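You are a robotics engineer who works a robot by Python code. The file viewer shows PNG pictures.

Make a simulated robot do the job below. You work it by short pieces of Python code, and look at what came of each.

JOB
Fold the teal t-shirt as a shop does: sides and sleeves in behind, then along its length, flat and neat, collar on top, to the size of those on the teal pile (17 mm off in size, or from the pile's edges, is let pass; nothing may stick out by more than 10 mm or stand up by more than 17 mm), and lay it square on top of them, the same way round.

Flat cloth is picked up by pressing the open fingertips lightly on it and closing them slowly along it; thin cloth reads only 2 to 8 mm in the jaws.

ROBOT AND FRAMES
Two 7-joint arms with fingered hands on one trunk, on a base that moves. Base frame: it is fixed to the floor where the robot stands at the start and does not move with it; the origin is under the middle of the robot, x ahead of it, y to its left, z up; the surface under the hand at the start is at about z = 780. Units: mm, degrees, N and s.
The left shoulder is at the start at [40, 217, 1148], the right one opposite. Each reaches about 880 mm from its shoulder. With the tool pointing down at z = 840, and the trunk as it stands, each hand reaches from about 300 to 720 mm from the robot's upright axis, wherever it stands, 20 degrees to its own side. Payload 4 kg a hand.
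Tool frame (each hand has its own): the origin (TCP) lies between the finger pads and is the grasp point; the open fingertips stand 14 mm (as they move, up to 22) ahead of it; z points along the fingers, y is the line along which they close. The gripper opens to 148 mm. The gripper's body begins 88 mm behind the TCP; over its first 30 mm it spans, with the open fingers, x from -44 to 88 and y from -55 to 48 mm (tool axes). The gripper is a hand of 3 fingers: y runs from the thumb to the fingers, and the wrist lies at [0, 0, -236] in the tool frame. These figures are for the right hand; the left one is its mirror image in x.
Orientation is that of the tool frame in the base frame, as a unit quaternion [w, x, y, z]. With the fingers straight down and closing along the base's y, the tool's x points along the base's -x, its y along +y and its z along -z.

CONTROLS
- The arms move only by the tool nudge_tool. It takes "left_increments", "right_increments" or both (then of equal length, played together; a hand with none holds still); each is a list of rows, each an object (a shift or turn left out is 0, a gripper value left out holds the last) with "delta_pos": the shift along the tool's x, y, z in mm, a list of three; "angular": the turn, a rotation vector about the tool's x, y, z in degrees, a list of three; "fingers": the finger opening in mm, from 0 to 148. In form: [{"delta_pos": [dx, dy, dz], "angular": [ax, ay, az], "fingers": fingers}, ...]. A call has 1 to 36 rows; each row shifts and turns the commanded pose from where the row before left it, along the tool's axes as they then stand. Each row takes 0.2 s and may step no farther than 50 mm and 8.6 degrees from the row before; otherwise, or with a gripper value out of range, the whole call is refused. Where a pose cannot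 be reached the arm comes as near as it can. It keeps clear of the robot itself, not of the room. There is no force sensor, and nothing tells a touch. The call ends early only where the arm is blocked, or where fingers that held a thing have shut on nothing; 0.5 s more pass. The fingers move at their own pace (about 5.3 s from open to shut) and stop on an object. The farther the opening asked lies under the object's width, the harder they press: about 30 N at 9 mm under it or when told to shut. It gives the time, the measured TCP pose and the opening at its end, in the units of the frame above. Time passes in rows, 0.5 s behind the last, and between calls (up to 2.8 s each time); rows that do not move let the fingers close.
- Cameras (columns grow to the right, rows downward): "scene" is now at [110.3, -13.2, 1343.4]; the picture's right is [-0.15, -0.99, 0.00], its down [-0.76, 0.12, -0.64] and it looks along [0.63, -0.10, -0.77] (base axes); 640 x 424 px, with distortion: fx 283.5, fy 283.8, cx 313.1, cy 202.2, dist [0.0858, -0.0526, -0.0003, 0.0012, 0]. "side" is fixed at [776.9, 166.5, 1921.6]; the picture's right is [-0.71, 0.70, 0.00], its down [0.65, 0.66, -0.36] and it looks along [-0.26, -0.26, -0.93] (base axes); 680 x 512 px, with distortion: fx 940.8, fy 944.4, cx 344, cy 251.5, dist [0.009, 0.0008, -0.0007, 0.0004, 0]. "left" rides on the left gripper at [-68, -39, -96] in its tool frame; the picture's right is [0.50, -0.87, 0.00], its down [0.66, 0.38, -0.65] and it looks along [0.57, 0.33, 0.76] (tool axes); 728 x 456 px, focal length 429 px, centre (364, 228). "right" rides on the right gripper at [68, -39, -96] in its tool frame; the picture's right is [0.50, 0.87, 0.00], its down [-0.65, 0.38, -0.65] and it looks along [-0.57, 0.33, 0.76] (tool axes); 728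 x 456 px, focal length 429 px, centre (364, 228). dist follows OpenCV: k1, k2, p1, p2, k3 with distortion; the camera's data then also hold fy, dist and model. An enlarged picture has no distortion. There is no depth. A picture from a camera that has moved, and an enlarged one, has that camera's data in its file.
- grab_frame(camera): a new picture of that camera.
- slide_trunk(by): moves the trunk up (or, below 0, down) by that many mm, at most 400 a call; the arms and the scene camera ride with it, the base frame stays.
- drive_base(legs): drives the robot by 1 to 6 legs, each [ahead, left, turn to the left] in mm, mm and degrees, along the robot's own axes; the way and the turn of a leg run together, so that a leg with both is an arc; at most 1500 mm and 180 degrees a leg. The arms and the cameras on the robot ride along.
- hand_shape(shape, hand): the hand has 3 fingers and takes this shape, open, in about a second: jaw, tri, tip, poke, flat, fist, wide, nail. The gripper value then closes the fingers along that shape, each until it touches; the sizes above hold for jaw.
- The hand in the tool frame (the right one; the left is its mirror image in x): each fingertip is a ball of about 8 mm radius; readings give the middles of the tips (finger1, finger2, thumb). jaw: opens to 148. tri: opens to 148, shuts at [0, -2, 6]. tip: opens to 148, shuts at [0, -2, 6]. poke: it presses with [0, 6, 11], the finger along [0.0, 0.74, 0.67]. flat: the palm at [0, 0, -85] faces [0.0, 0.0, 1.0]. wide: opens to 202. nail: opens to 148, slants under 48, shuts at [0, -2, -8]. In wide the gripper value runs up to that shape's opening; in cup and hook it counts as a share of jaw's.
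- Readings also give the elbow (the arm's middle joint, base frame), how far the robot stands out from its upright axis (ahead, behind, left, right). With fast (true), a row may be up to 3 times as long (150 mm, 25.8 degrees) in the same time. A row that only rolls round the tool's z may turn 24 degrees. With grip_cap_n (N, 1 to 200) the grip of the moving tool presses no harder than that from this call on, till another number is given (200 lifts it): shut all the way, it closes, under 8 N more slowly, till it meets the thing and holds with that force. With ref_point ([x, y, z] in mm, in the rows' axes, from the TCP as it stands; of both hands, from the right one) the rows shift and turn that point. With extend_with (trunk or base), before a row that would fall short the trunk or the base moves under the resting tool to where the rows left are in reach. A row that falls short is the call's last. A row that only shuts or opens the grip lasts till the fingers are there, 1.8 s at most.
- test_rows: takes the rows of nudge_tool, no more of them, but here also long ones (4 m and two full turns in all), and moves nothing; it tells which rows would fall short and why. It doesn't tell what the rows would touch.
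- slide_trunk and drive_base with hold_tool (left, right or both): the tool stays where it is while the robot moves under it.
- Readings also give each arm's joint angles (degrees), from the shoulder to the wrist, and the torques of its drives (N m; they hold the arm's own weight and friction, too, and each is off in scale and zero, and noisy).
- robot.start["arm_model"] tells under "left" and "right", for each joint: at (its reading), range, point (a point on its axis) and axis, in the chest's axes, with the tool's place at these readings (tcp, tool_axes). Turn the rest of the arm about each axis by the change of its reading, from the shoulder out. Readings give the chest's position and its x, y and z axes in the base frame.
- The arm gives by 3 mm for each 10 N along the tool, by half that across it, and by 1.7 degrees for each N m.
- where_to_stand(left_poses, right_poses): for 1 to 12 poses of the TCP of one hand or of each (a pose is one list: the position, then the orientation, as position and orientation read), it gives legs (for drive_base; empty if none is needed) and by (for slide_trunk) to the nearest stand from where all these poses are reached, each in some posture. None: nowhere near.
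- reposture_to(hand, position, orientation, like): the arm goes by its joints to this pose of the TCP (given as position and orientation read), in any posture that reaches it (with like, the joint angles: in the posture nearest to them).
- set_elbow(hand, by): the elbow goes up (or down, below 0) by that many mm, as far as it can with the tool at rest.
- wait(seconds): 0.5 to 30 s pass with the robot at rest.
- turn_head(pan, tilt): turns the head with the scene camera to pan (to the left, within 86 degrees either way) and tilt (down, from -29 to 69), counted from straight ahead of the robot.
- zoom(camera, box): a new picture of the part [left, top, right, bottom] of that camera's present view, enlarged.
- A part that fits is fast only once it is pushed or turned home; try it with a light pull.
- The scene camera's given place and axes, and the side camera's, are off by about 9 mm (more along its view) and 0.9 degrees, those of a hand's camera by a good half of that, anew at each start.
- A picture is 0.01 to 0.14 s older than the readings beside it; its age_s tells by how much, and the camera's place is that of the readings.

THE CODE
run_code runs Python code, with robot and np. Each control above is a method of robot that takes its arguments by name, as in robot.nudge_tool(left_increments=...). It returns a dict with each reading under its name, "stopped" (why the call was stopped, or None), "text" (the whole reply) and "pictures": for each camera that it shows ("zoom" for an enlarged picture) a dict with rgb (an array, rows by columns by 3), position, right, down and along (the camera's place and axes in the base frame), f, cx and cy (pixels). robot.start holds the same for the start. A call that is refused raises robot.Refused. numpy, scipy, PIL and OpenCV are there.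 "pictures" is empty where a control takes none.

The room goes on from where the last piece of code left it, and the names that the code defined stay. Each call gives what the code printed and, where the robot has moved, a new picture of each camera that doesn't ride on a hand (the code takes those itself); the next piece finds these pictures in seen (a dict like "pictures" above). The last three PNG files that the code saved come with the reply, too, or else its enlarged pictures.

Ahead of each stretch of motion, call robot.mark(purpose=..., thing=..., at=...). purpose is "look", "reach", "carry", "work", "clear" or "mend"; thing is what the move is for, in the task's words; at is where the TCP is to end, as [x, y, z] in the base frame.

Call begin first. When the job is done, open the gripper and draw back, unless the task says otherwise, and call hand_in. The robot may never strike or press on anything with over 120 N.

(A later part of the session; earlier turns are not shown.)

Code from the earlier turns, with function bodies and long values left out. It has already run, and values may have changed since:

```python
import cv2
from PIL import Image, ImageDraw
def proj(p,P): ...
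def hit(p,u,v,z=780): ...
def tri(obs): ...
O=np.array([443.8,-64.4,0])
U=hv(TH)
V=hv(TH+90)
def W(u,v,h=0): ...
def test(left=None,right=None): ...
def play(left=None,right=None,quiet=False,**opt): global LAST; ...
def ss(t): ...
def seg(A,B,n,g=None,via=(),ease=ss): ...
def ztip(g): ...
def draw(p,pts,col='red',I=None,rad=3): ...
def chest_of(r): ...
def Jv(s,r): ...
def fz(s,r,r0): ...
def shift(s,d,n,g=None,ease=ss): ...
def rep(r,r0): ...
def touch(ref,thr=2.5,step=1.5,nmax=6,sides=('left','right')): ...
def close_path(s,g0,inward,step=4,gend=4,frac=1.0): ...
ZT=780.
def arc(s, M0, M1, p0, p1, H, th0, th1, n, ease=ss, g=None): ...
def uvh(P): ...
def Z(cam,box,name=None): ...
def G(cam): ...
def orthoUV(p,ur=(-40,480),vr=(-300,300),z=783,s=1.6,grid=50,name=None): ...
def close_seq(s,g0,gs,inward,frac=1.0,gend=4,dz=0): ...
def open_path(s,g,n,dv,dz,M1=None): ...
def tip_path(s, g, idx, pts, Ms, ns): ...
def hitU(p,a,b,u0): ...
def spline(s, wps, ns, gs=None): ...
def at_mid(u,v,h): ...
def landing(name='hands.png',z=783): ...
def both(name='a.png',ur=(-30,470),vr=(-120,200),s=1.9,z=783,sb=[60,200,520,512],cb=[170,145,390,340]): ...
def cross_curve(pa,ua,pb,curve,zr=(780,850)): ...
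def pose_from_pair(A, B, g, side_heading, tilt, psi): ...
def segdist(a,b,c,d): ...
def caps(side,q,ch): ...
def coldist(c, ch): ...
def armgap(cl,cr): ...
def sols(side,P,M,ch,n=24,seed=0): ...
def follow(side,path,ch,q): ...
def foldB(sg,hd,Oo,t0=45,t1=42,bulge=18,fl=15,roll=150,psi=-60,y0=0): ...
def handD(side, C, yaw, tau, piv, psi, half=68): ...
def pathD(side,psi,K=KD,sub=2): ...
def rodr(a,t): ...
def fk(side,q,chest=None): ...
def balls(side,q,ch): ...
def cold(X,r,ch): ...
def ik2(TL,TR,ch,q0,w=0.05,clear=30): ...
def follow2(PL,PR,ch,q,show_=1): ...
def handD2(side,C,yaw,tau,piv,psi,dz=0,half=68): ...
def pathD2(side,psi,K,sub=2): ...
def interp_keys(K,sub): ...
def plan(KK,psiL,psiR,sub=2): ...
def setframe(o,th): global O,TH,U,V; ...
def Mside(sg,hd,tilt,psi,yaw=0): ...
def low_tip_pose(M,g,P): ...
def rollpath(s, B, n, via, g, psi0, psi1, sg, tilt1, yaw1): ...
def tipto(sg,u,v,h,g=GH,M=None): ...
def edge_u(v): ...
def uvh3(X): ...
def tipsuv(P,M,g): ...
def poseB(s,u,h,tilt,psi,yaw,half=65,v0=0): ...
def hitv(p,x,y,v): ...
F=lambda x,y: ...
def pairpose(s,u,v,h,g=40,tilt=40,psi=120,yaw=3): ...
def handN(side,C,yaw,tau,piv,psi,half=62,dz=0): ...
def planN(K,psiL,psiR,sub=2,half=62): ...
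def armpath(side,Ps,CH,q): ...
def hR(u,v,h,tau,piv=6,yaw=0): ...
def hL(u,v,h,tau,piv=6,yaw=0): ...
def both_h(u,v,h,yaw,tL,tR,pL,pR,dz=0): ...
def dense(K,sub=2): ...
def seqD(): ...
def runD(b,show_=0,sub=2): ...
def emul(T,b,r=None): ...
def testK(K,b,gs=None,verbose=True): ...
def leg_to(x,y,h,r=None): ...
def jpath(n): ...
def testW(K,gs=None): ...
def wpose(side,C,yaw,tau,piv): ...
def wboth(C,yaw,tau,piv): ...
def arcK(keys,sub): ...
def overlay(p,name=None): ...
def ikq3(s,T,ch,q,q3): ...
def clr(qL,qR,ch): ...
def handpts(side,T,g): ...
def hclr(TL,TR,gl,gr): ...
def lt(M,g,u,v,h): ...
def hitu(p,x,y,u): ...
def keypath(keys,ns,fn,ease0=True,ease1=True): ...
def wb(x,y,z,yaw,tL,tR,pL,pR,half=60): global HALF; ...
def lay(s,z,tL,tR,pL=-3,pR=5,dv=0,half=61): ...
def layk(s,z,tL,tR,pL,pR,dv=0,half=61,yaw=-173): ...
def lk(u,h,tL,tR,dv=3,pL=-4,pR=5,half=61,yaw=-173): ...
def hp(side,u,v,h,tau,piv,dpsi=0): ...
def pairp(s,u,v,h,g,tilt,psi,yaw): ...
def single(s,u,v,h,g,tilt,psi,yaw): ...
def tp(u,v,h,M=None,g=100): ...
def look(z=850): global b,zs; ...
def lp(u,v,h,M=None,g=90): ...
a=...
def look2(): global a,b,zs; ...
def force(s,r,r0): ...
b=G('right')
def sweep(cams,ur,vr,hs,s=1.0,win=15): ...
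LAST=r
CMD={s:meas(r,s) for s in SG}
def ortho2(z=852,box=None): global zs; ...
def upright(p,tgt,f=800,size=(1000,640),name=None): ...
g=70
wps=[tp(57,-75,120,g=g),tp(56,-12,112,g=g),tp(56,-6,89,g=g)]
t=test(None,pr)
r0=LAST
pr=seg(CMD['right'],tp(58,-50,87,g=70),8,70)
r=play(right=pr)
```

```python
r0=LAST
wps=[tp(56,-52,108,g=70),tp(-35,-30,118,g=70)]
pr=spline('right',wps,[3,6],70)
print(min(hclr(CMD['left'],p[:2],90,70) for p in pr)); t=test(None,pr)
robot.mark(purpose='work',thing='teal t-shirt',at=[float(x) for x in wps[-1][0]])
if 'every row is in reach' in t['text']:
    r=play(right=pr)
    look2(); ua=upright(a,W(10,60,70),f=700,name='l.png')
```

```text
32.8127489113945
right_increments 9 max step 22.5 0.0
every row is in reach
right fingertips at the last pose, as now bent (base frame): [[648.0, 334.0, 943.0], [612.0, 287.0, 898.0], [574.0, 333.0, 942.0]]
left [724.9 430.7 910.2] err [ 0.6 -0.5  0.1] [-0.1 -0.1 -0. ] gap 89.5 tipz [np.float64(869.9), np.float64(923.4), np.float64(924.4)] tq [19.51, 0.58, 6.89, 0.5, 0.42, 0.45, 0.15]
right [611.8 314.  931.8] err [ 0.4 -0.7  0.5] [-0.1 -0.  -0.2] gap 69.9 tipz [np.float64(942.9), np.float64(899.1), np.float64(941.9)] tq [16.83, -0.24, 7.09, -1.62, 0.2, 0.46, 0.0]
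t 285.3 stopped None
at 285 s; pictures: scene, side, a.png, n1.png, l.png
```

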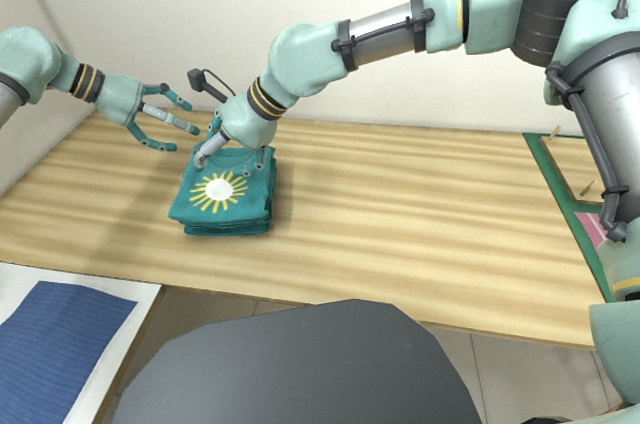

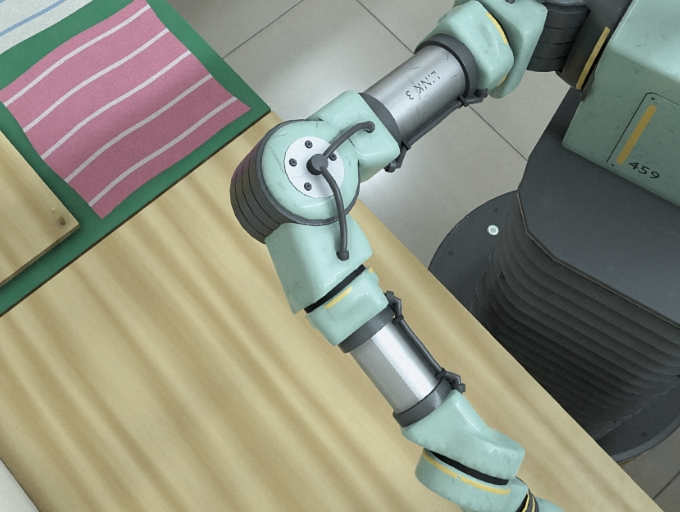

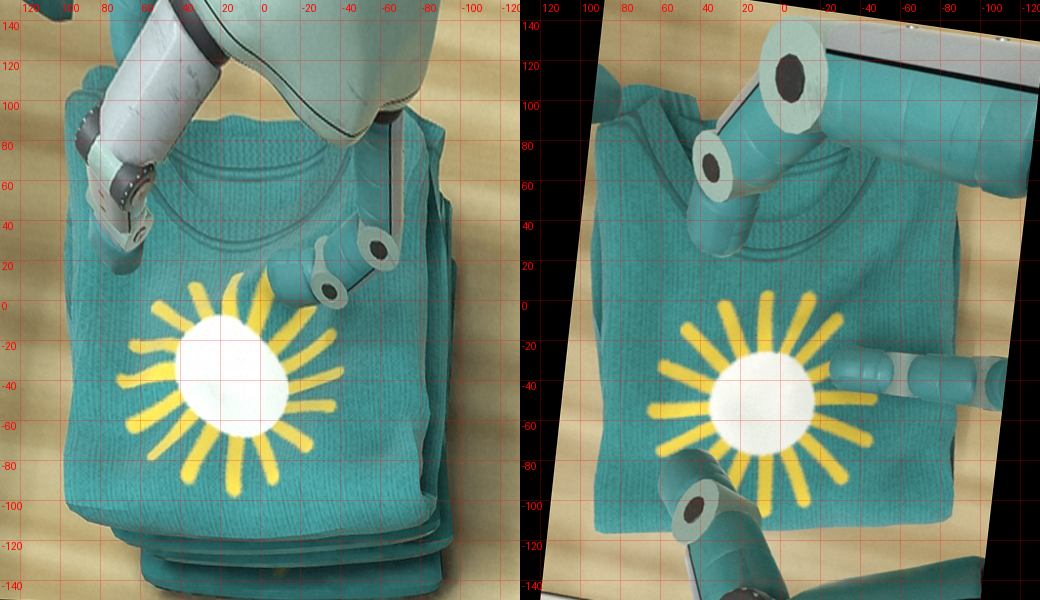

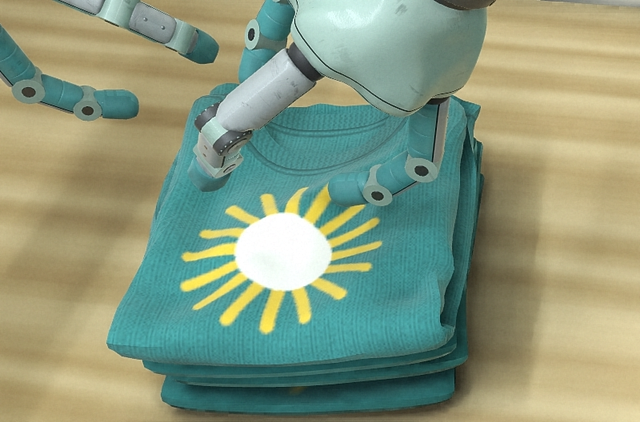

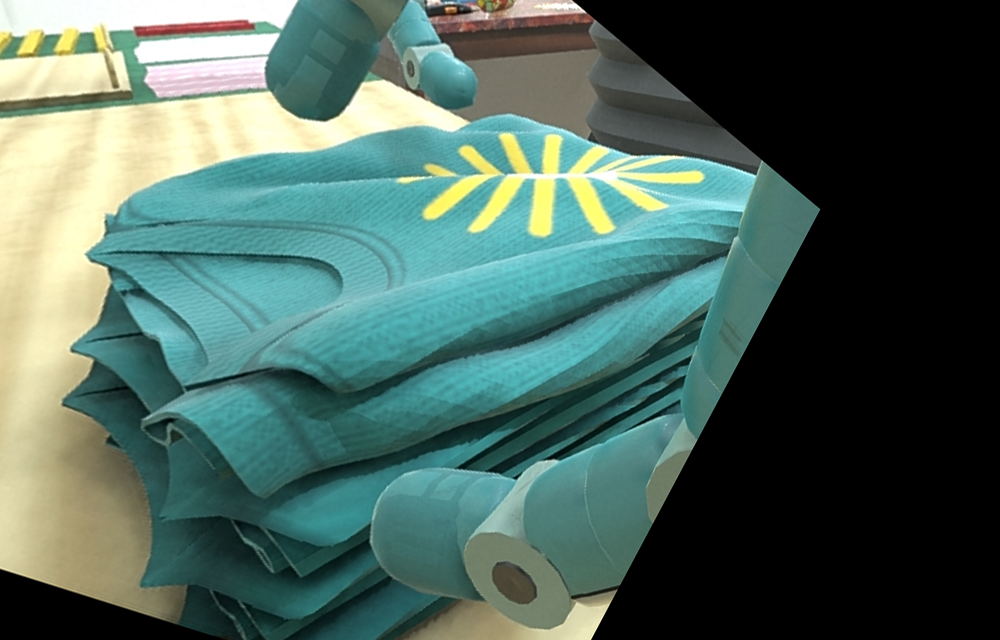

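```python
def ymask(p):
    I=p['rgb'].astype(int); return ((I[...,0]>150)&(I[...,1]>130)&(I[...,0]-I[...,2]>70)&(I[...,2]<140)).astype(np.uint8)
# plane sweep on the print between scene zoom, right and left cameras
zz=Z('scene',[165,135,285,235])
def feat(p):
    I=p['rgb'].astype(np.float32); return cv2.GaussianBlur(np.clip((I[...,0]-0.55*I[...,1])/60,0,1),(0,0),1.0)
def warp(p,F,h,ur=(-130,40),vr=(-80,90),s=2):
    us=np.arange(ur[1],ur[0],-1/s); vs=np.arange(vr[1],vr[0],-1/s); A,B=np.meshgrid(us,vs,indexing='ij')
    P=O+A[...,None]*U+B[...,None]*V+np.array([0,0,ZT+h]); q=proj(p,P).astype(np.float32)
    return cv2.remap(F,q[...,0],q[...,1],cv2.INTER_LINEAR),us,vs
def sweep(p1,p2,pts,hs=np.arange(70,106,0.5),w=9):
    F1,F2=feat(p1),feat(p2); C=[]
    for h in hs:
        A,us,vs=warp(p1,F1,h);B,_,_=warp(p2,F2,h); C.append(cv2.GaussianBlur((A-B)**2,(0,0),w))
    C=np.array(C); out=[]
    for u,v in pts:
        i=np.abs(us-u).argmin(); j=np.abs(vs-v).argmin(); out.append((u,v,hs[C[:,i,j].argmin()],round(float(C[:,i,j].min()),3)))
    return out
c=(-50,8); pts=[(round(c[0]+r*np.cos(t)),round(c[1]+r*np.sin(t))) for r in (25,46) for t in np.radians(np.arange(0,360,45))]
for x,y in zip(sweep(zz,b,pts),sweep(a,b,pts)): print(x,y[2:])
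print(uvh3(b['position']))
for px in [(122,200),(170,178),(220,163),(270,154),(330,149),(380,131),(420,125),(455,130),(500,115),(540,121)]:
    print(px,[tuple(float(x) for x in hitv(ua,*px,v)) for v in (-60,-72,-82)])
Image.fromarray(b['rgb']).save('r.png')
ub=upright(b,W(-20,0,85),f=450,size=(900,800),name='ub.png')
```

```text
(-25, 8, np.float64(93.0), 0.066) (np.float64(95.0), 0.089)
(-32, 26, np.float64(89.5), 0.083) (np.float64(82.0), 0.149)
(-50, 33, np.float64(77.0), 0.05) (np.float64(97.5), 0.199)
(-68, 26, np.float64(87.0), 0.041) (np.float64(101.5), 0.159)
(-75, 8, np.float64(84.0), 0.06) (np.float64(91.5), 0.141)
(-68, -10, np.float64(78.0), 0.024) (np.float64(83.5), 0.158)
(-50, -17, np.float64(78.0), 0.023) (np.float64(85.5), 0.099)
(-32, -10, np.float64(78.0), 0.038) (np.float64(90.0), 0.117)
(-4, 8, np.float64(86.5), 0.12) (np.float64(99.0), 0.168)
(-17, 41, np.float64(83.5), 0.037) (np.float64(86.5), 0.201)
(-50, 54, np.float64(87.0), 0.08) (np.float64(94.5), 0.217)
(-83, 41, np.float64(105.5), 0.155) (np.float64(72.5), 0.045)
(-96, 8, np.float64(87.0), 0.07) (np.float64(105.5), 0.133)
(-83, -25, np.float64(84.0), 0.095) (np.float64(81.5), 0.135)
(-50, -38, np.float64(83.0), 0.11) (np.float64(91.5), 0.099)
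(-17, -25, np.float64(78.5), 0.029) (np.float64(93.5), 0.242)
[-32.7 -12.9 278.4]
(122, 200) [(86.4, -60.0, 90.8), (84.8, -72.0, 87.1), (83.5, -82.0, 84.0)]
(170, 178) [(69.2, -60.0, 95.5), (66.9, -72.0, 92.0), (64.9, -82.0, 89.1)]
(220, 163) [(50.8, -60.0, 97.8), (47.6, -72.0, 94.4), (45.0, -82.0, 91.6)]
(270, 154) [(31.5, -60.0, 97.9), (27.5, -72.0, 94.5), (24.1, -82.0, 91.7)]
(330, 149) [(6.6, -60.0, 95.8), (1.4, -72.0, 92.3), (-2.9, -82.0, 89.4)]
(380, 131) [(-16.8, -60.0, 99.6), (-23.0, -72.0, 96.3), (-28.2, -82.0, 93.5)]
(420, 125) [(-36.5, -60.0, 99.3), (-43.6, -72.0, 96.0), (-49.5, -82.0, 93.2)]
(455, 130) [(-54.8, -60.0, 94.4), (-62.7, -72.0, 90.8), (-69.3, -82.0, 87.9)]
(500, 115) [(-80.6, -60.0, 97.6), (-89.6, -72.0, 94.2), (-97.2, -82.0, 91.4)]
(540, 121) [(-105.4, -60.0, 91.3), (-115.6, -72.0, 87.6), (-124.1, -82.0, 84.6)]
at 285 s; pictures: r.png, ub.png
```

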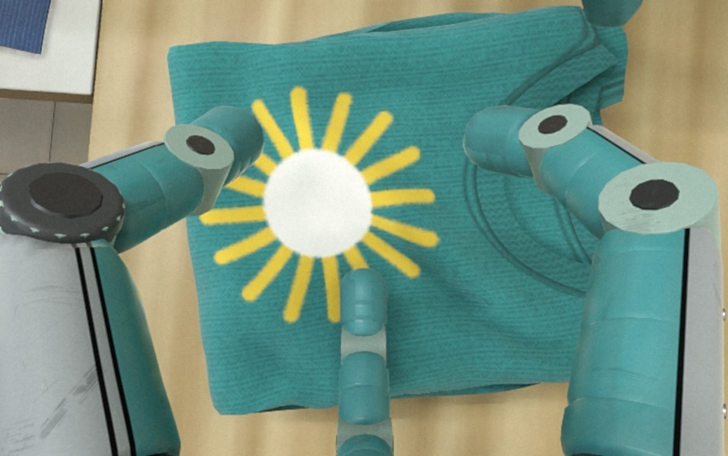

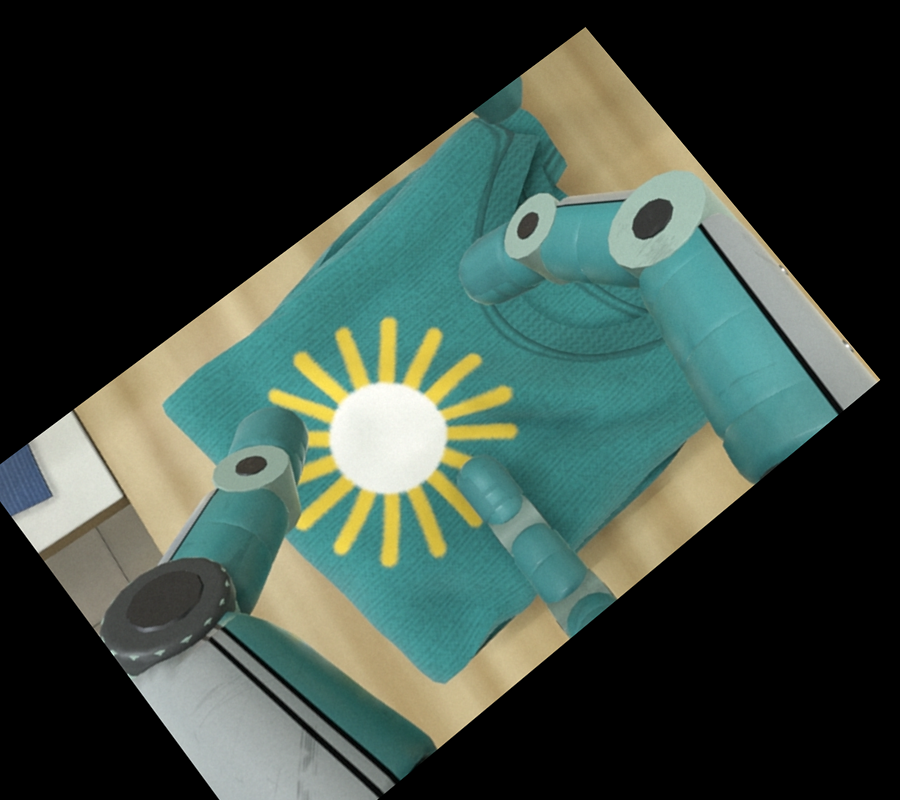

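```python
def tipsof(p,c):
    I=p['rgb'].astype(int); m=((I[...,0]>140)&(I[...,0]-I[...,2]>60)&(I[...,1]>120)&(I[...,2]<125)).astype(np.uint8)
    n,lab,st,ce=cv2.connectedComponentsWithStats(m)
    out=[]
    for k in range(1,n):
        if 25<st[k,4]<3000 and np.linalg.norm(ce[k]-c)<170:
            ys,xs=np.nonzero(lab==k); d=np.hypot(xs-c[0],ys-c[1]); sel=d>d.max()-1.5
            out.append((round(float(np.degrees(np.arctan2(-(ce[k][1]-c[1]),ce[k][0]-c[0])))),round(xs[sel].mean(),1),round(ys[sel].mean(),1),int(st[k,4])))
    return sorted(out)
cz=proj(zz,W(-50,8,90)); print(cz); Image.fromarray(zz['rgb']).save('n1.png')
for o in tipsof(zz,cz): print([float(x) for x in o])
print()
for o in tipsof(b,np.array([318,203])): print([float(x) for x in o])
```

```text
[292.24510335 220.91579407]
[-173.0, 173.7, 236.3, 501.0]
[-156.0, 173.1, 272.8, 644.0]
[-142.0, 188.5, 296.5, 446.0]
[-125.0, 221.1, 314.6, 755.0]
[-99.0, 271.8, 325.7, 739.0]
[-72.0, 318.7, 313.2, 514.0]
[-43.0, 366.2, 281.6, 423.0]
[-19.0, 396.9, 247.6, 385.0]
[-5.0, 409.2, 220.2, 407.0]
[9.0, 406.3, 192.5, 512.0]
[23.0, 389.2, 175.0, 576.0]
[47.0, 344.5, 153.5, 600.0]
[74.0, 309.7, 162.7, 224.0]
[109.0, 270.7, 163.7, 240.0]
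[145.0, 228.0, 180.1, 267.0]
[170.0, 194.8, 209.0, 290.0]
[176.0, 122.3, 208.3, 31.0]

[-172.0, 200.9, 217.7, 855.0]
[-149.0, 216.2, 259.7, 852.0]
[-126.0, 245.3, 297.4, 881.0]
[-103.0, 288.8, 320.1, 895.0]
[-81.0, 335.1, 320.4, 782.0]
[-56.0, 364.7, 266.3, 290.0]
[-35.0, 416.5, 273.2, 800.0]
[-18.0, 436.1, 240.4, 842.0]
[4.0, 432.4, 196.5, 848.0]
[28.0, 417.2, 150.3, 852.0]
[53.0, 388.0, 114.0, 857.0]
[77.0, 345.5, 94.5, 814.0]
[101.0, 297.1, 88.4, 825.0]
[122.0, 255.3, 102.1, 747.0]
[144.0, 258.3, 158.3, 254.0]
[166.0, 227.5, 185.0, 469.0]
at 285 s; pictures: n1.png
```

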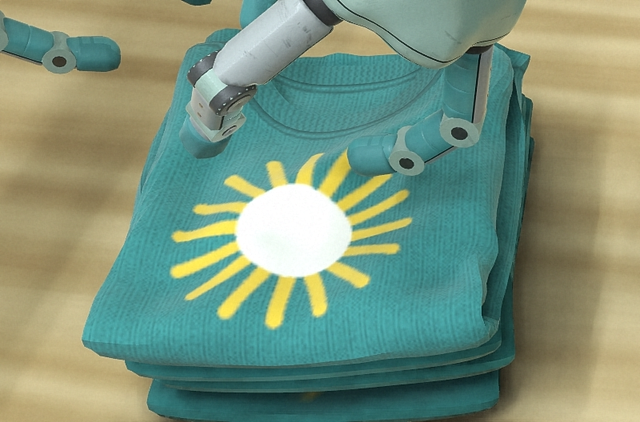

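```python
pairs={0:((321,155),(432.4,196.5)),1:((270.7,163.7),(417.2,150.3)),2:((228,180),(388,114)),3:((194.8,209),(345.5,94.5)),4:((173.7,236.3),(297.1,88.4)),5:((173.1,272.8),(255.3,102.1)),
8:((271.8,325.7),(200.9,217.7)),-7:((318.7,313.2),(216.2,259.7)),-6:((366.2,281.6),(245.3,297.4)),-5:((396.9,247.6),(288.8,320.1)),-4:((409.2,220.2),(335.1,320.4)),-1:((346,152),(436.1,240.4)),
'c':((294,229),(318,203)),'nl':((84,343),(168,49)),'nr':((497,325),(222,414))}
for k,(p1,p2) in pairs.items():
    X,e=tri([(zz,*p1),(b,*p2)]); print(k,uvh3(X),np.round(e,1))
```

```text
0 [ 2.4  5.3 81.4] [0.2 0.2]
1 [-2.3 28.3 81.1] [1.1 1.1]
2 [-13.9  46.4  82.1] [1.1 1.1]
3 [-32.5  58.1  81.7] [1.4 1.4]
4 [-53.9  61.5  86.2] [1.2 1.2]
5 [-73.9  58.   83.6] [1. 1.]
8 [-104.6    8.2   81.7] [1.1 1.1]
-7 [-99.2 -11.7  82.8] [1.2 1.2]
-6 [-86.1 -30.7  87.5] [0.1 0.1]
-5 [-67.8 -42.4  89.1] [0.2 0.2]
-4 [-48.  -45.2  86. ] [0.3 0.3]
-1 [ -0.7 -12.   87.4] [3.4 3.4]
c [-50.1   8.   84.7] [0.5 0.5]
nl [-111.7   87.6   82.5] [1.1 1.1]
nr [-104.8  -86.4   75.5] [2.2 2.2]
at 285 s; pictures: none, as the robot has not moved
```

```python
print(proj(ua,W(-35,-30,119)))
for k,P,px in [(4,(-53.9,61.5,86.2),(606,231)),(3,(-32.5,58.1,81.7),(540,234)),(2,(-13.9,46.4,82.1),(472,232)),(1,(-2.3,28.3,81.1),(424,216)),(-4,(-48,-45.2,86),(507,135)),(-5,(-67.8,-42.4,89.1),(553,136))]:
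    print(k,proj(ua,W(*P)).round(),px)
for k,px in [(4,(606,231)),(3,(540,234)),(2,(472,232)),(1,(424,216)),(5,(664,205)),(-4,(507,135)),(-5,(553,136)),(-6,(603,148))]:
    X,e=tri([(ua,*px),(b,*pairs[k][1])]); print(k,uvh3(X),np.round(e,1))
zl=Z('left',[40,90,440,456]); uzl=upright(zl,W(-20,-20,85),f=1400,size=(1200,600),name='l.png')
```

```text
[453.63353068  89.72779297]
4 [653. 225.] (606, 231)
3 [599. 249.] (540, 234)
2 [533. 250.] (472, 232)
1 [473. 244.] (424, 216)
-4 [461. 158.] (507, 135)
-5 [501. 145.] (553, 136)
4 [-48.1  55.2  85.6] [7.3 7.3]
3 [-25.4  49.   87.7] [8.6 8.6]
2 [-6.6 38.1 88.7] [9.3 9.3]
1 [ 3.1 21.4 90.5] [7.6 7.6]
5 [-71.1  53.7  88.2] [2.1 2.1]
-4 [-54.8 -37.4  97.2] [10. 10.]
-5 [-76.  -34.2  93.4] [11.8 11.8]
-6 [-95.8 -22.7  86.2] [12.2 12.2]
at 285 s; pictures: l.png
```

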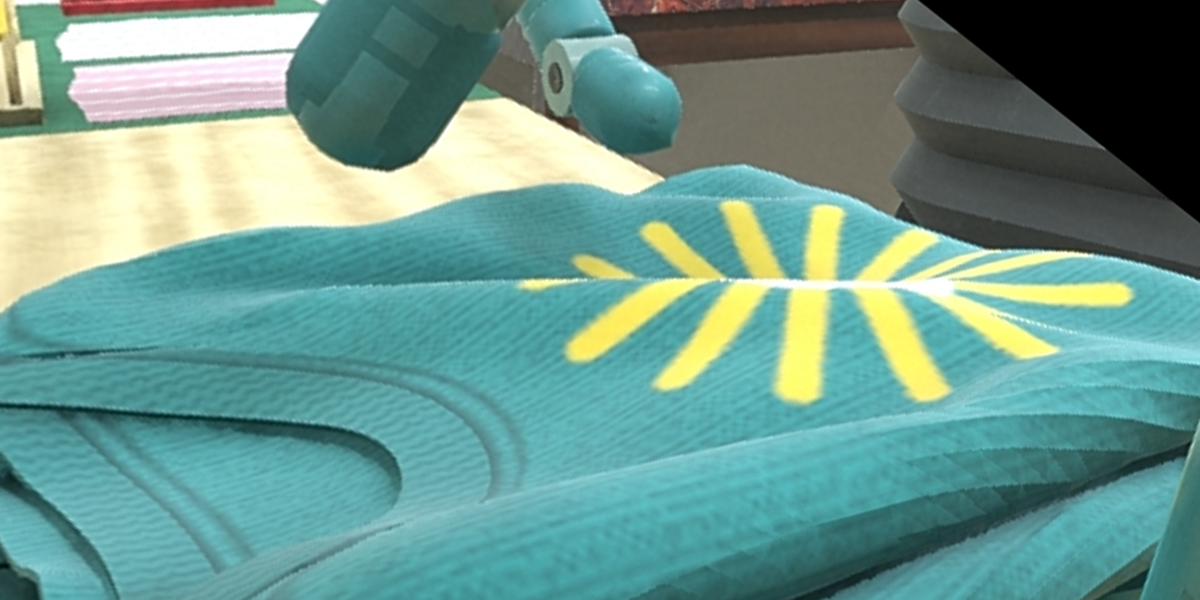

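```python
for k,px in [(0,(424,216)),(1,(472,232)),(2,(540,234)),(3,(606,231)),(4,(664,207)),(5,(701,178)),(-4,(463,148)),(-5,(507,135)),(-6,(553,136)),(-7,(603,148)),(-1,(398,181))]:
    X,e=tri([(ua,*px),(b,*pairs[k][1])]); print(k,uvh3(X),np.round(e,1))
```

```text
0 [ 1.9  4.7 85.1] [0.2 0.2]
1 [-2.9 26.7 84.9] [0.3 0.3]
2 [-15.5  45.   86.9] [1.8 1.8]
3 [-33.8  56.4  86.9] [2.2 2.2]
4 [-55.3  60.6  91.3] [3. 3.]
5 [-74.9  56.8  95.8] [5.3 5.3]
-4 [-47.9 -44.4  90.6] [0.5 0.5]
-5 [-68.1 -40.9  93.8] [1.5 1.5]
-6 [-85.7 -29.4  92.9] [1.4 1.4]
-7 [-98.5 -11.4  89. ] [2.2 2.2]
-1 [  0.2 -15.3  92.4] [0.4 0.4]
at 285 s; pictures: none, as the robot has not moved
```

```python
r0=LAST
wps=[tp(-35,-16,90,g=70),tp(-35,-30,87,g=70),tp(-35,-54,86,g=70)]
pr=spline('right',wps,[4,3,5],70)
robot.mark(purpose='work',thing='teal t-shirt',at=[float(x) for x in wps[-1][0]])
t=test(None,pr)
if 'every row is in reach' in t['text']:
    r=play(right=pr); print(force('right',r,r0))
    look2(); ua=upright(a,W(10,60,70),f=700,name='l.png')
```

```text
right_increments 12 max step 10.7 0.0
every row is in reach
right fingertips at the last pose, as now bent (base frame): [[651.0, 310.0, 911.0], [615.0, 263.0, 866.0], [577.0, 309.0, 910.0]]
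left [724.9 430.6 910.2] err [ 0.6 -0.6  0.1] [-0.1 -0.1 -0. ] gap 89.5 tipz [np.float64(869.9), np.float64(923.4), np.float64(924.4)] tq [19.6, 0.42, 6.85, 0.86, 0.45, 0.44, 0.1]
right [614.5 290.4 899.7] err [ 0.1 -0.5  0.4] [ 0.   0.  -0.2] gap 69.9 tipz [np.float64(910.8), np.float64(866.9), np.float64(909.8)] tq [16.08, 0.2, 6.95, -1.29, 0.09, 0.43, -0.02]
t 288.0 stopped None
[-0.1  0.1  0.8]
at 288 s; pictures: scene, side, a.png, n1.png, l.png
```

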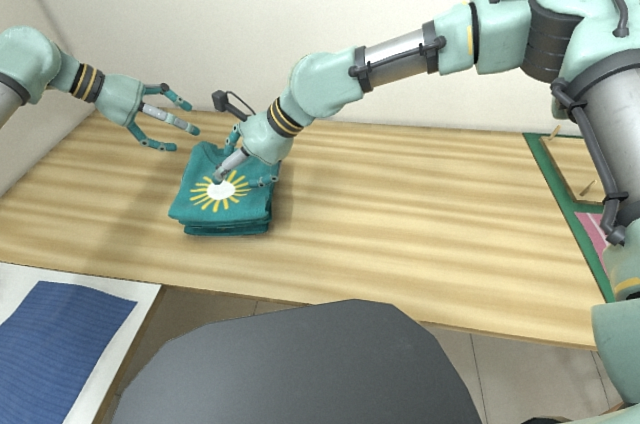

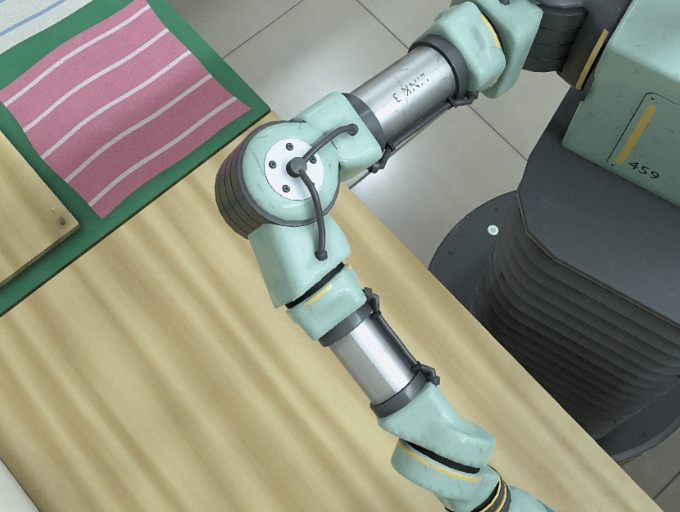

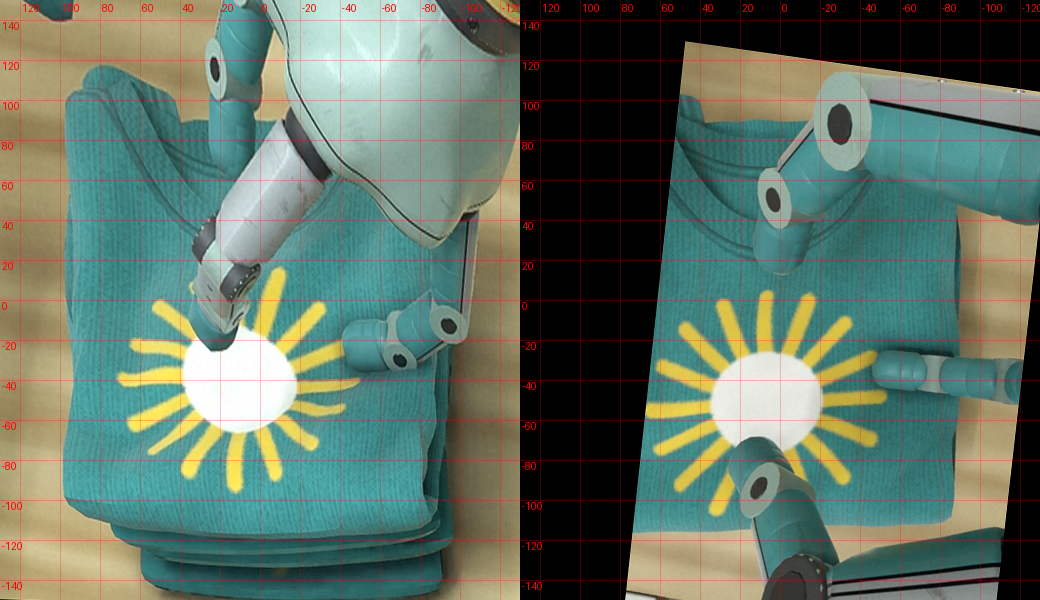

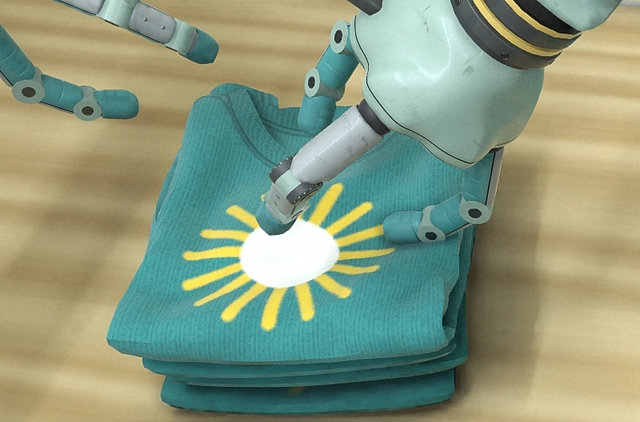

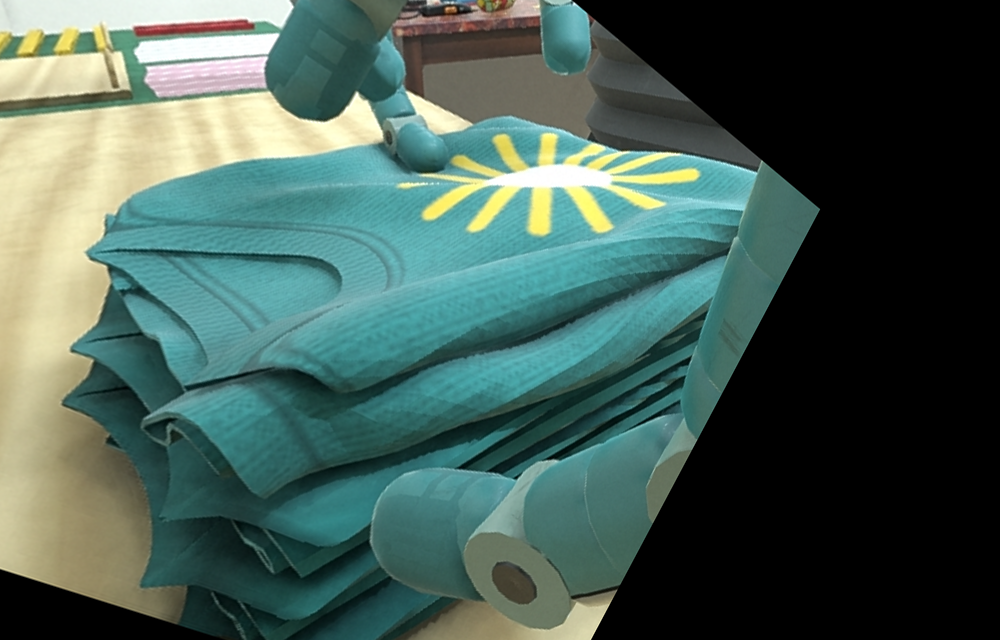

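```python
r0=LAST
wps=[tp(-42,-52,104,g=70),tp(-78,-22,106,g=70),tp(-84,-16,90,g=70),tp(-84,-30,87,g=70),tp(-84,-56,85.5,g=70)]
pr=spline('right',wps,[3,4,3,3,5],70)
robot.mark(purpose='work',thing='teal t-shirt',at=[float(x) for x in wps[-1][0]])
t=test(None,pr)
if 'every row is in reach' in t['text']:
    r=play(right=pr); print(force('right',r,r0))
    look2(); ua=upright(a,W(10,60,70),f=700,name='l.png')
```

```text
right_increments 18 max step 14.7 0.0
every row is in reach
right fingertips at the last pose, as now bent (base frame): [[603.0, 302.0, 910.0], [566.0, 255.0, 866.0], [529.0, 302.0, 909.0]]
left [724.9 430.6 910.2] err [ 0.6 -0.6  0.1] [-0.1 -0.1 -0. ] gap 89.5 tipz [np.float64(869.9), np.float64(923.4), np.float64(924.4)] tq [19.46, 0.74, 6.89, 0.87, 0.43, 0.45, 0.1]
right [566.8 282.6 899.3] err [ 0.8 -0.3  0.5] [ 0.   0.  -0.2] gap 69.9 tipz [np.float64(910.4), np.float64(866.2), np.float64(909.4)] tq [15.27, -0.46, 6.46, -1.8, 0.12, 0.4, -0.02]
t 292.4 stopped None
[-1.4 -2.5  2.7]
at 292 s; pictures: scene, side, a.png, n1.png, l.png
```

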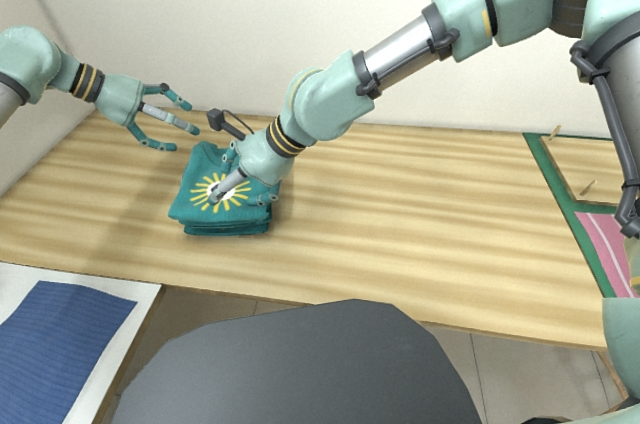

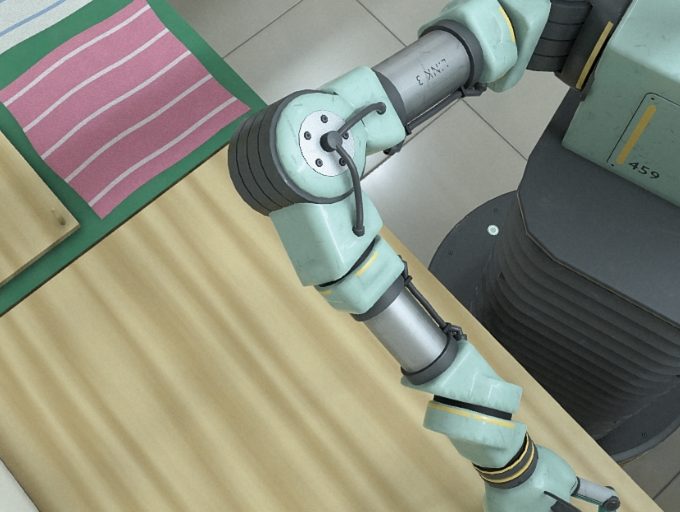

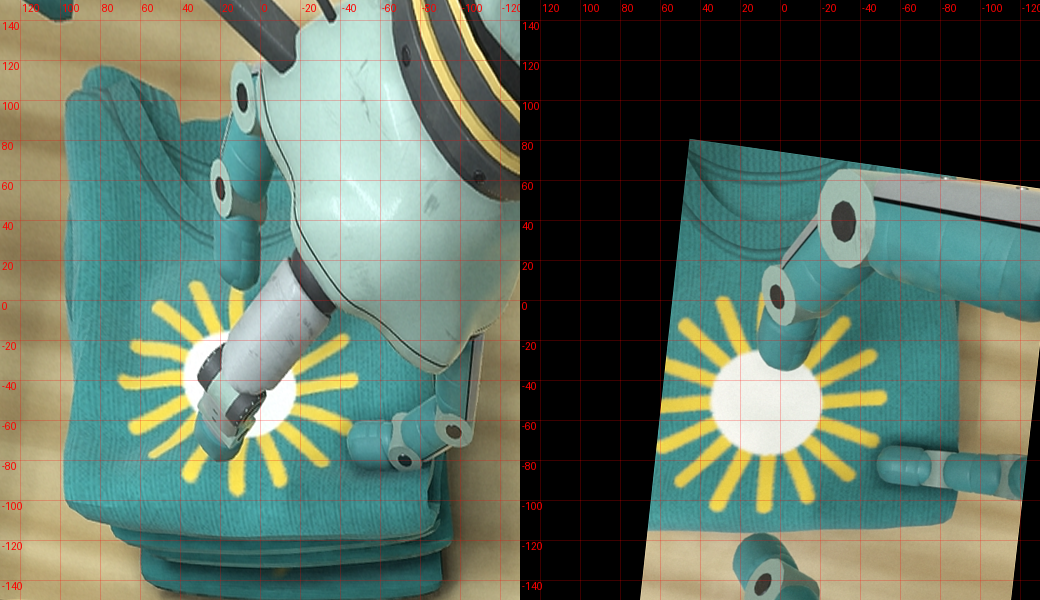

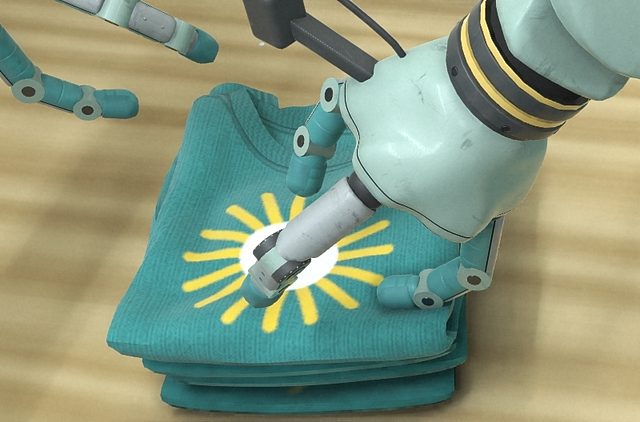

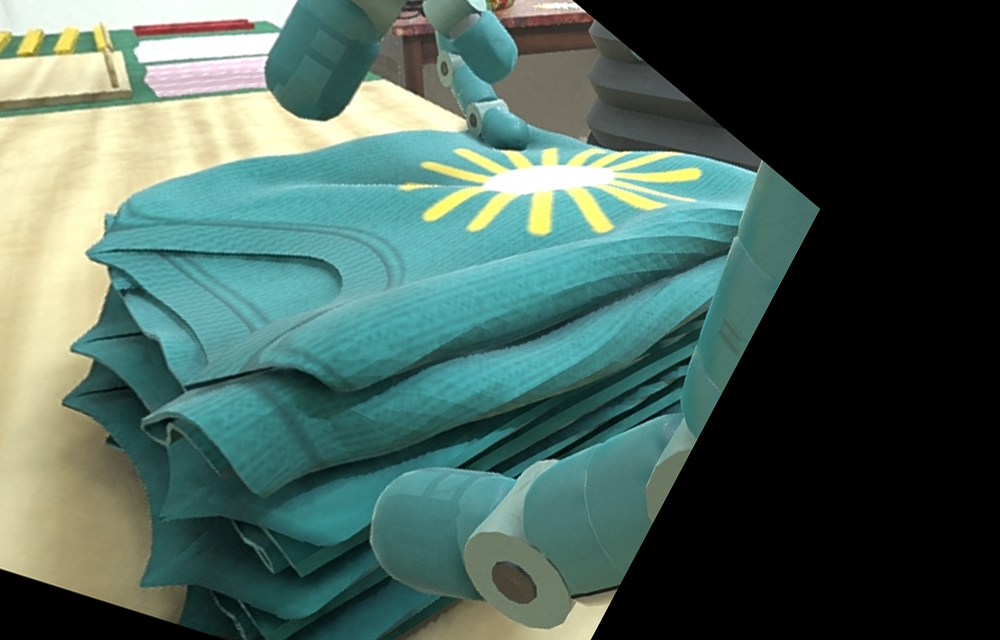

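```python
wps=[tp(-82,-58,104,g=70),tp(-10,-128,150,g=110)]
pr=spline('right',wps,[3,7],[70,110])
robot.mark(purpose='clear',thing='teal t-shirt',at=[float(x) for x in wps[-1][0]])
t=test(None,pr)
if 'every row is in reach' in t['text']:
    r=play(right=pr)
    look2(); ua=upright(a,W(10,60,70),f=700,name='l.png')
for px in [(330,305),(400,285),(470,265),(560,248),(620,236),(680,210),(730,205)]:
    print(px,[tuple(float(x) for x in hitv(ua,*px,v)) for v in (62,70,78)])
```

```text
right_increments 10 max step 22.1 0.0
every row is in reach
right fingertips at the last pose, as now bent (base frame): [[684.0, 254.0, 988.0], [649.0, 206.0, 944.0], [610.0, 254.0, 988.0]]
left [725.  430.4 910.3] err [ 0.7 -0.8  0.2] [-0.1 -0.1 -0. ] gap 89.5 tipz [np.float64(870.0), np.float64(923.5), np.float64(924.5)] tq [19.43, 0.83, 7.09, 0.67, 0.42, 0.5, 0.13]
right [648.3 234.8 976.8] err [ 0.4 -0.3 -0.1] [ 0.   0.  -0.2] gap 106.2 tipz [np.float64(993.3), np.float64(929.1), np.float64(992.9)] tq [15.61, -1.6, 7.88, -1.94, 0.4, 0.37, -0.07]
t 295.6 stopped None
(330, 305) [(63.9, 62.0, 93.2), (67.1, 70.0, 97.6), (70.3, 78.0, 102.0)]
(400, 285) [(44.2, 62.0, 92.8), (48.5, 70.0, 97.2), (52.8, 78.0, 101.7)]
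(470, 265) [(22.0, 62.0, 92.4), (27.5, 70.0, 96.8), (32.9, 78.0, 101.3)]
(560, 248) [(-11.5, 62.0, 88.9), (-4.2, 70.0, 93.5), (3.1, 78.0, 98.1)]
(620, 236) [(-37.7, 62.0, 86.3), (-29.0, 70.0, 91.1), (-20.2, 78.0, 95.8)]
(680, 210) [(-66.9, 62.0, 88.8), (-56.6, 70.0, 93.4), (-46.3, 78.0, 98.1)]
(730, 205) [(-95.9, 62.0, 84.3), (-84.0, 70.0, 89.2), (-72.1, 78.0, 94.1)]
at 296 s; pictures: scene, side, a.png, n1.png, l.png
```

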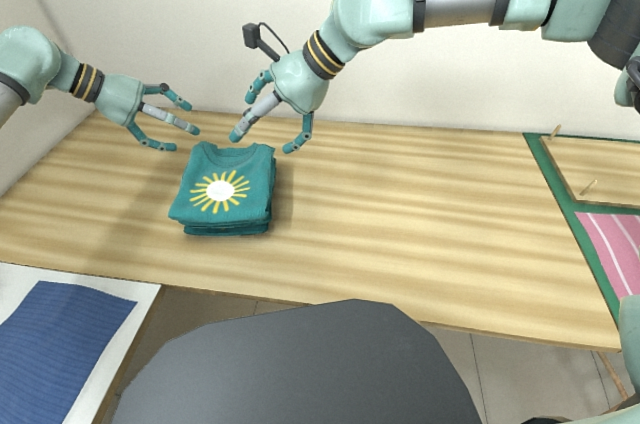

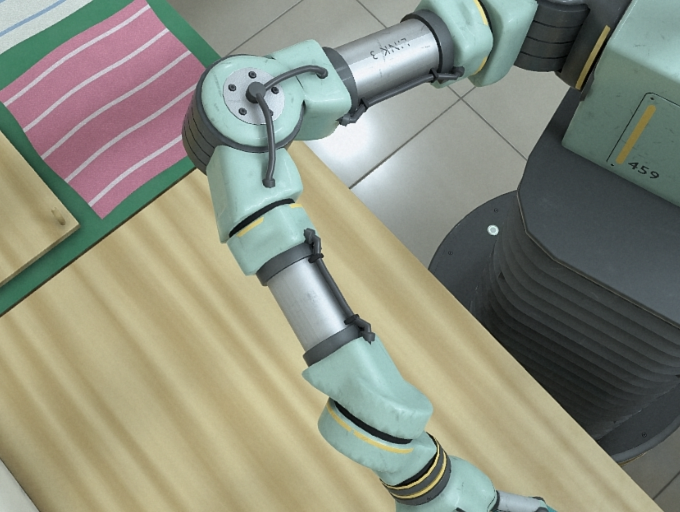

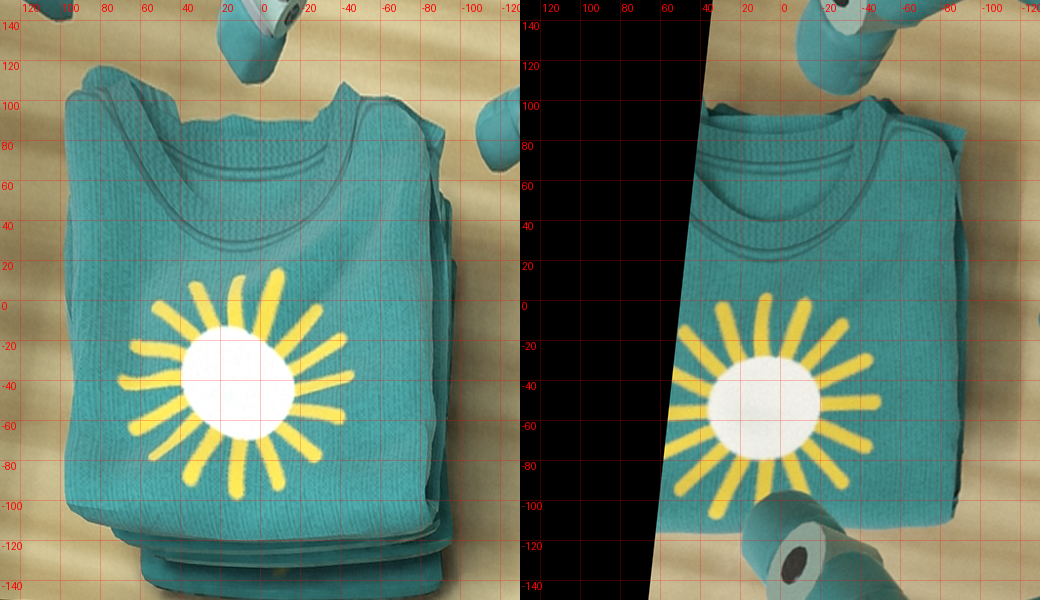

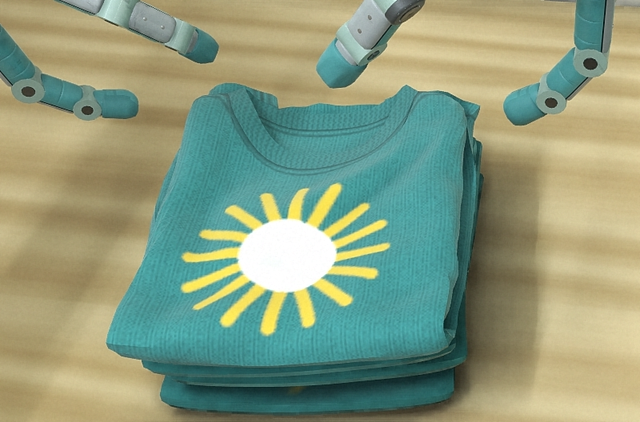

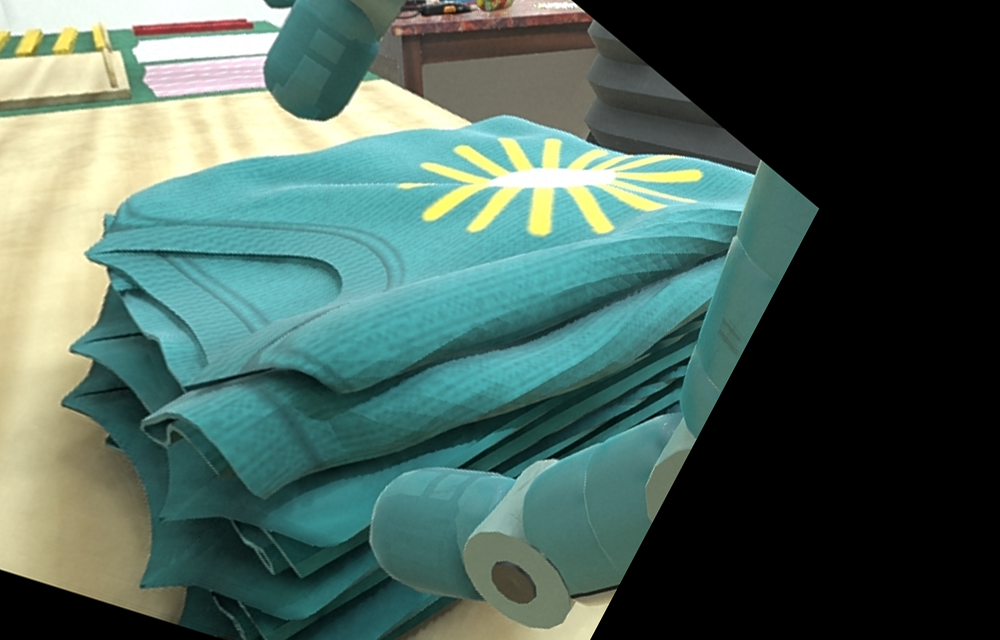

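```python
for nm,px in [('hem corner',(265,497)),('hem roll',(400,425)),('hem roll2',(500,390)),('hem roll3',(600,345)),('top edge end',(330,390)),('pleat',(145,425)),('pleat top',(215,392)),('collar tip',(190,385)),('sh seam',(265,365)),('pile sh',(315,546)),('pile collar',(163,520))]:
    print(nm,[tuple(float(x) for x in uvh3(hit(ua,*px,ZT+h))) for h in (60,68,76,84,92)])
zl=Z('left',[140,40,420,260]); uzl=upright(zl,W(70,75,78),f=1500,size=(1100,800),name='l.png')
zz=Z('scene',[170,130,240,185],'n1.png')
```

```text
hem corner [(92.6, 79.8, 60.0), (94.7, 88.8, 68.0), (96.8, 97.9, 76.0), (98.9, 107.0, 84.0), (101.0, 116.0, 92.0)]
hem roll [(54.4, 75.1, 60.0), (59.2, 84.5, 68.0), (64.0, 93.9, 76.0), (68.8, 103.3, 84.0), (73.6, 112.7, 92.0)]
hem roll2 [(23.8, 78.2, 60.0), (30.7, 87.3, 68.0), (37.7, 96.5, 76.0), (44.6, 105.7, 84.0), (51.6, 114.9, 92.0)]
hem roll3 [(-16.1, 77.5, 60.0), (-6.4, 86.7, 68.0), (3.4, 95.9, 76.0), (13.1, 105.2, 84.0), (22.9, 114.4, 92.0)]
top edge end [(62.1, 49.1, 60.0), (66.4, 60.3, 68.0), (70.6, 71.6, 76.0), (74.9, 82.8, 84.0), (79.1, 94.0, 92.0)]
pleat [(107.9, 34.6, 60.0), (108.9, 46.9, 68.0), (109.9, 59.1, 76.0), (111.0, 71.3, 84.0), (112.0, 83.6, 92.0)]
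pleat top [(88.4, 30.5, 60.0), (90.8, 43.0, 68.0), (93.2, 55.5, 76.0), (95.6, 68.1, 84.0), (98.0, 80.6, 92.0)]
collar tip [(93.0, 22.6, 60.0), (95.1, 35.7, 68.0), (97.1, 48.8, 76.0), (99.2, 61.9, 84.0), (101.3, 75.0, 92.0)]
sh seam [(72.0, 25.3, 60.0), (75.5, 38.2, 68.0), (79.1, 51.1, 76.0), (82.6, 64.0, 84.0), (86.2, 76.9, 92.0)]
pile sh [(89.6, 100.4, 60.0), (91.9, 108.0, 68.0), (94.2, 115.6, 76.0), (96.6, 123.2, 84.0), (98.9, 130.9, 92.0)]
pile collar [(113.2, 73.2, 60.0), (113.9, 82.7, 68.0), (114.5, 92.2, 76.0), (115.2, 101.8, 84.0), (115.8, 111.3, 92.0)]
at 296 s; pictures: l.png, n1.png
```

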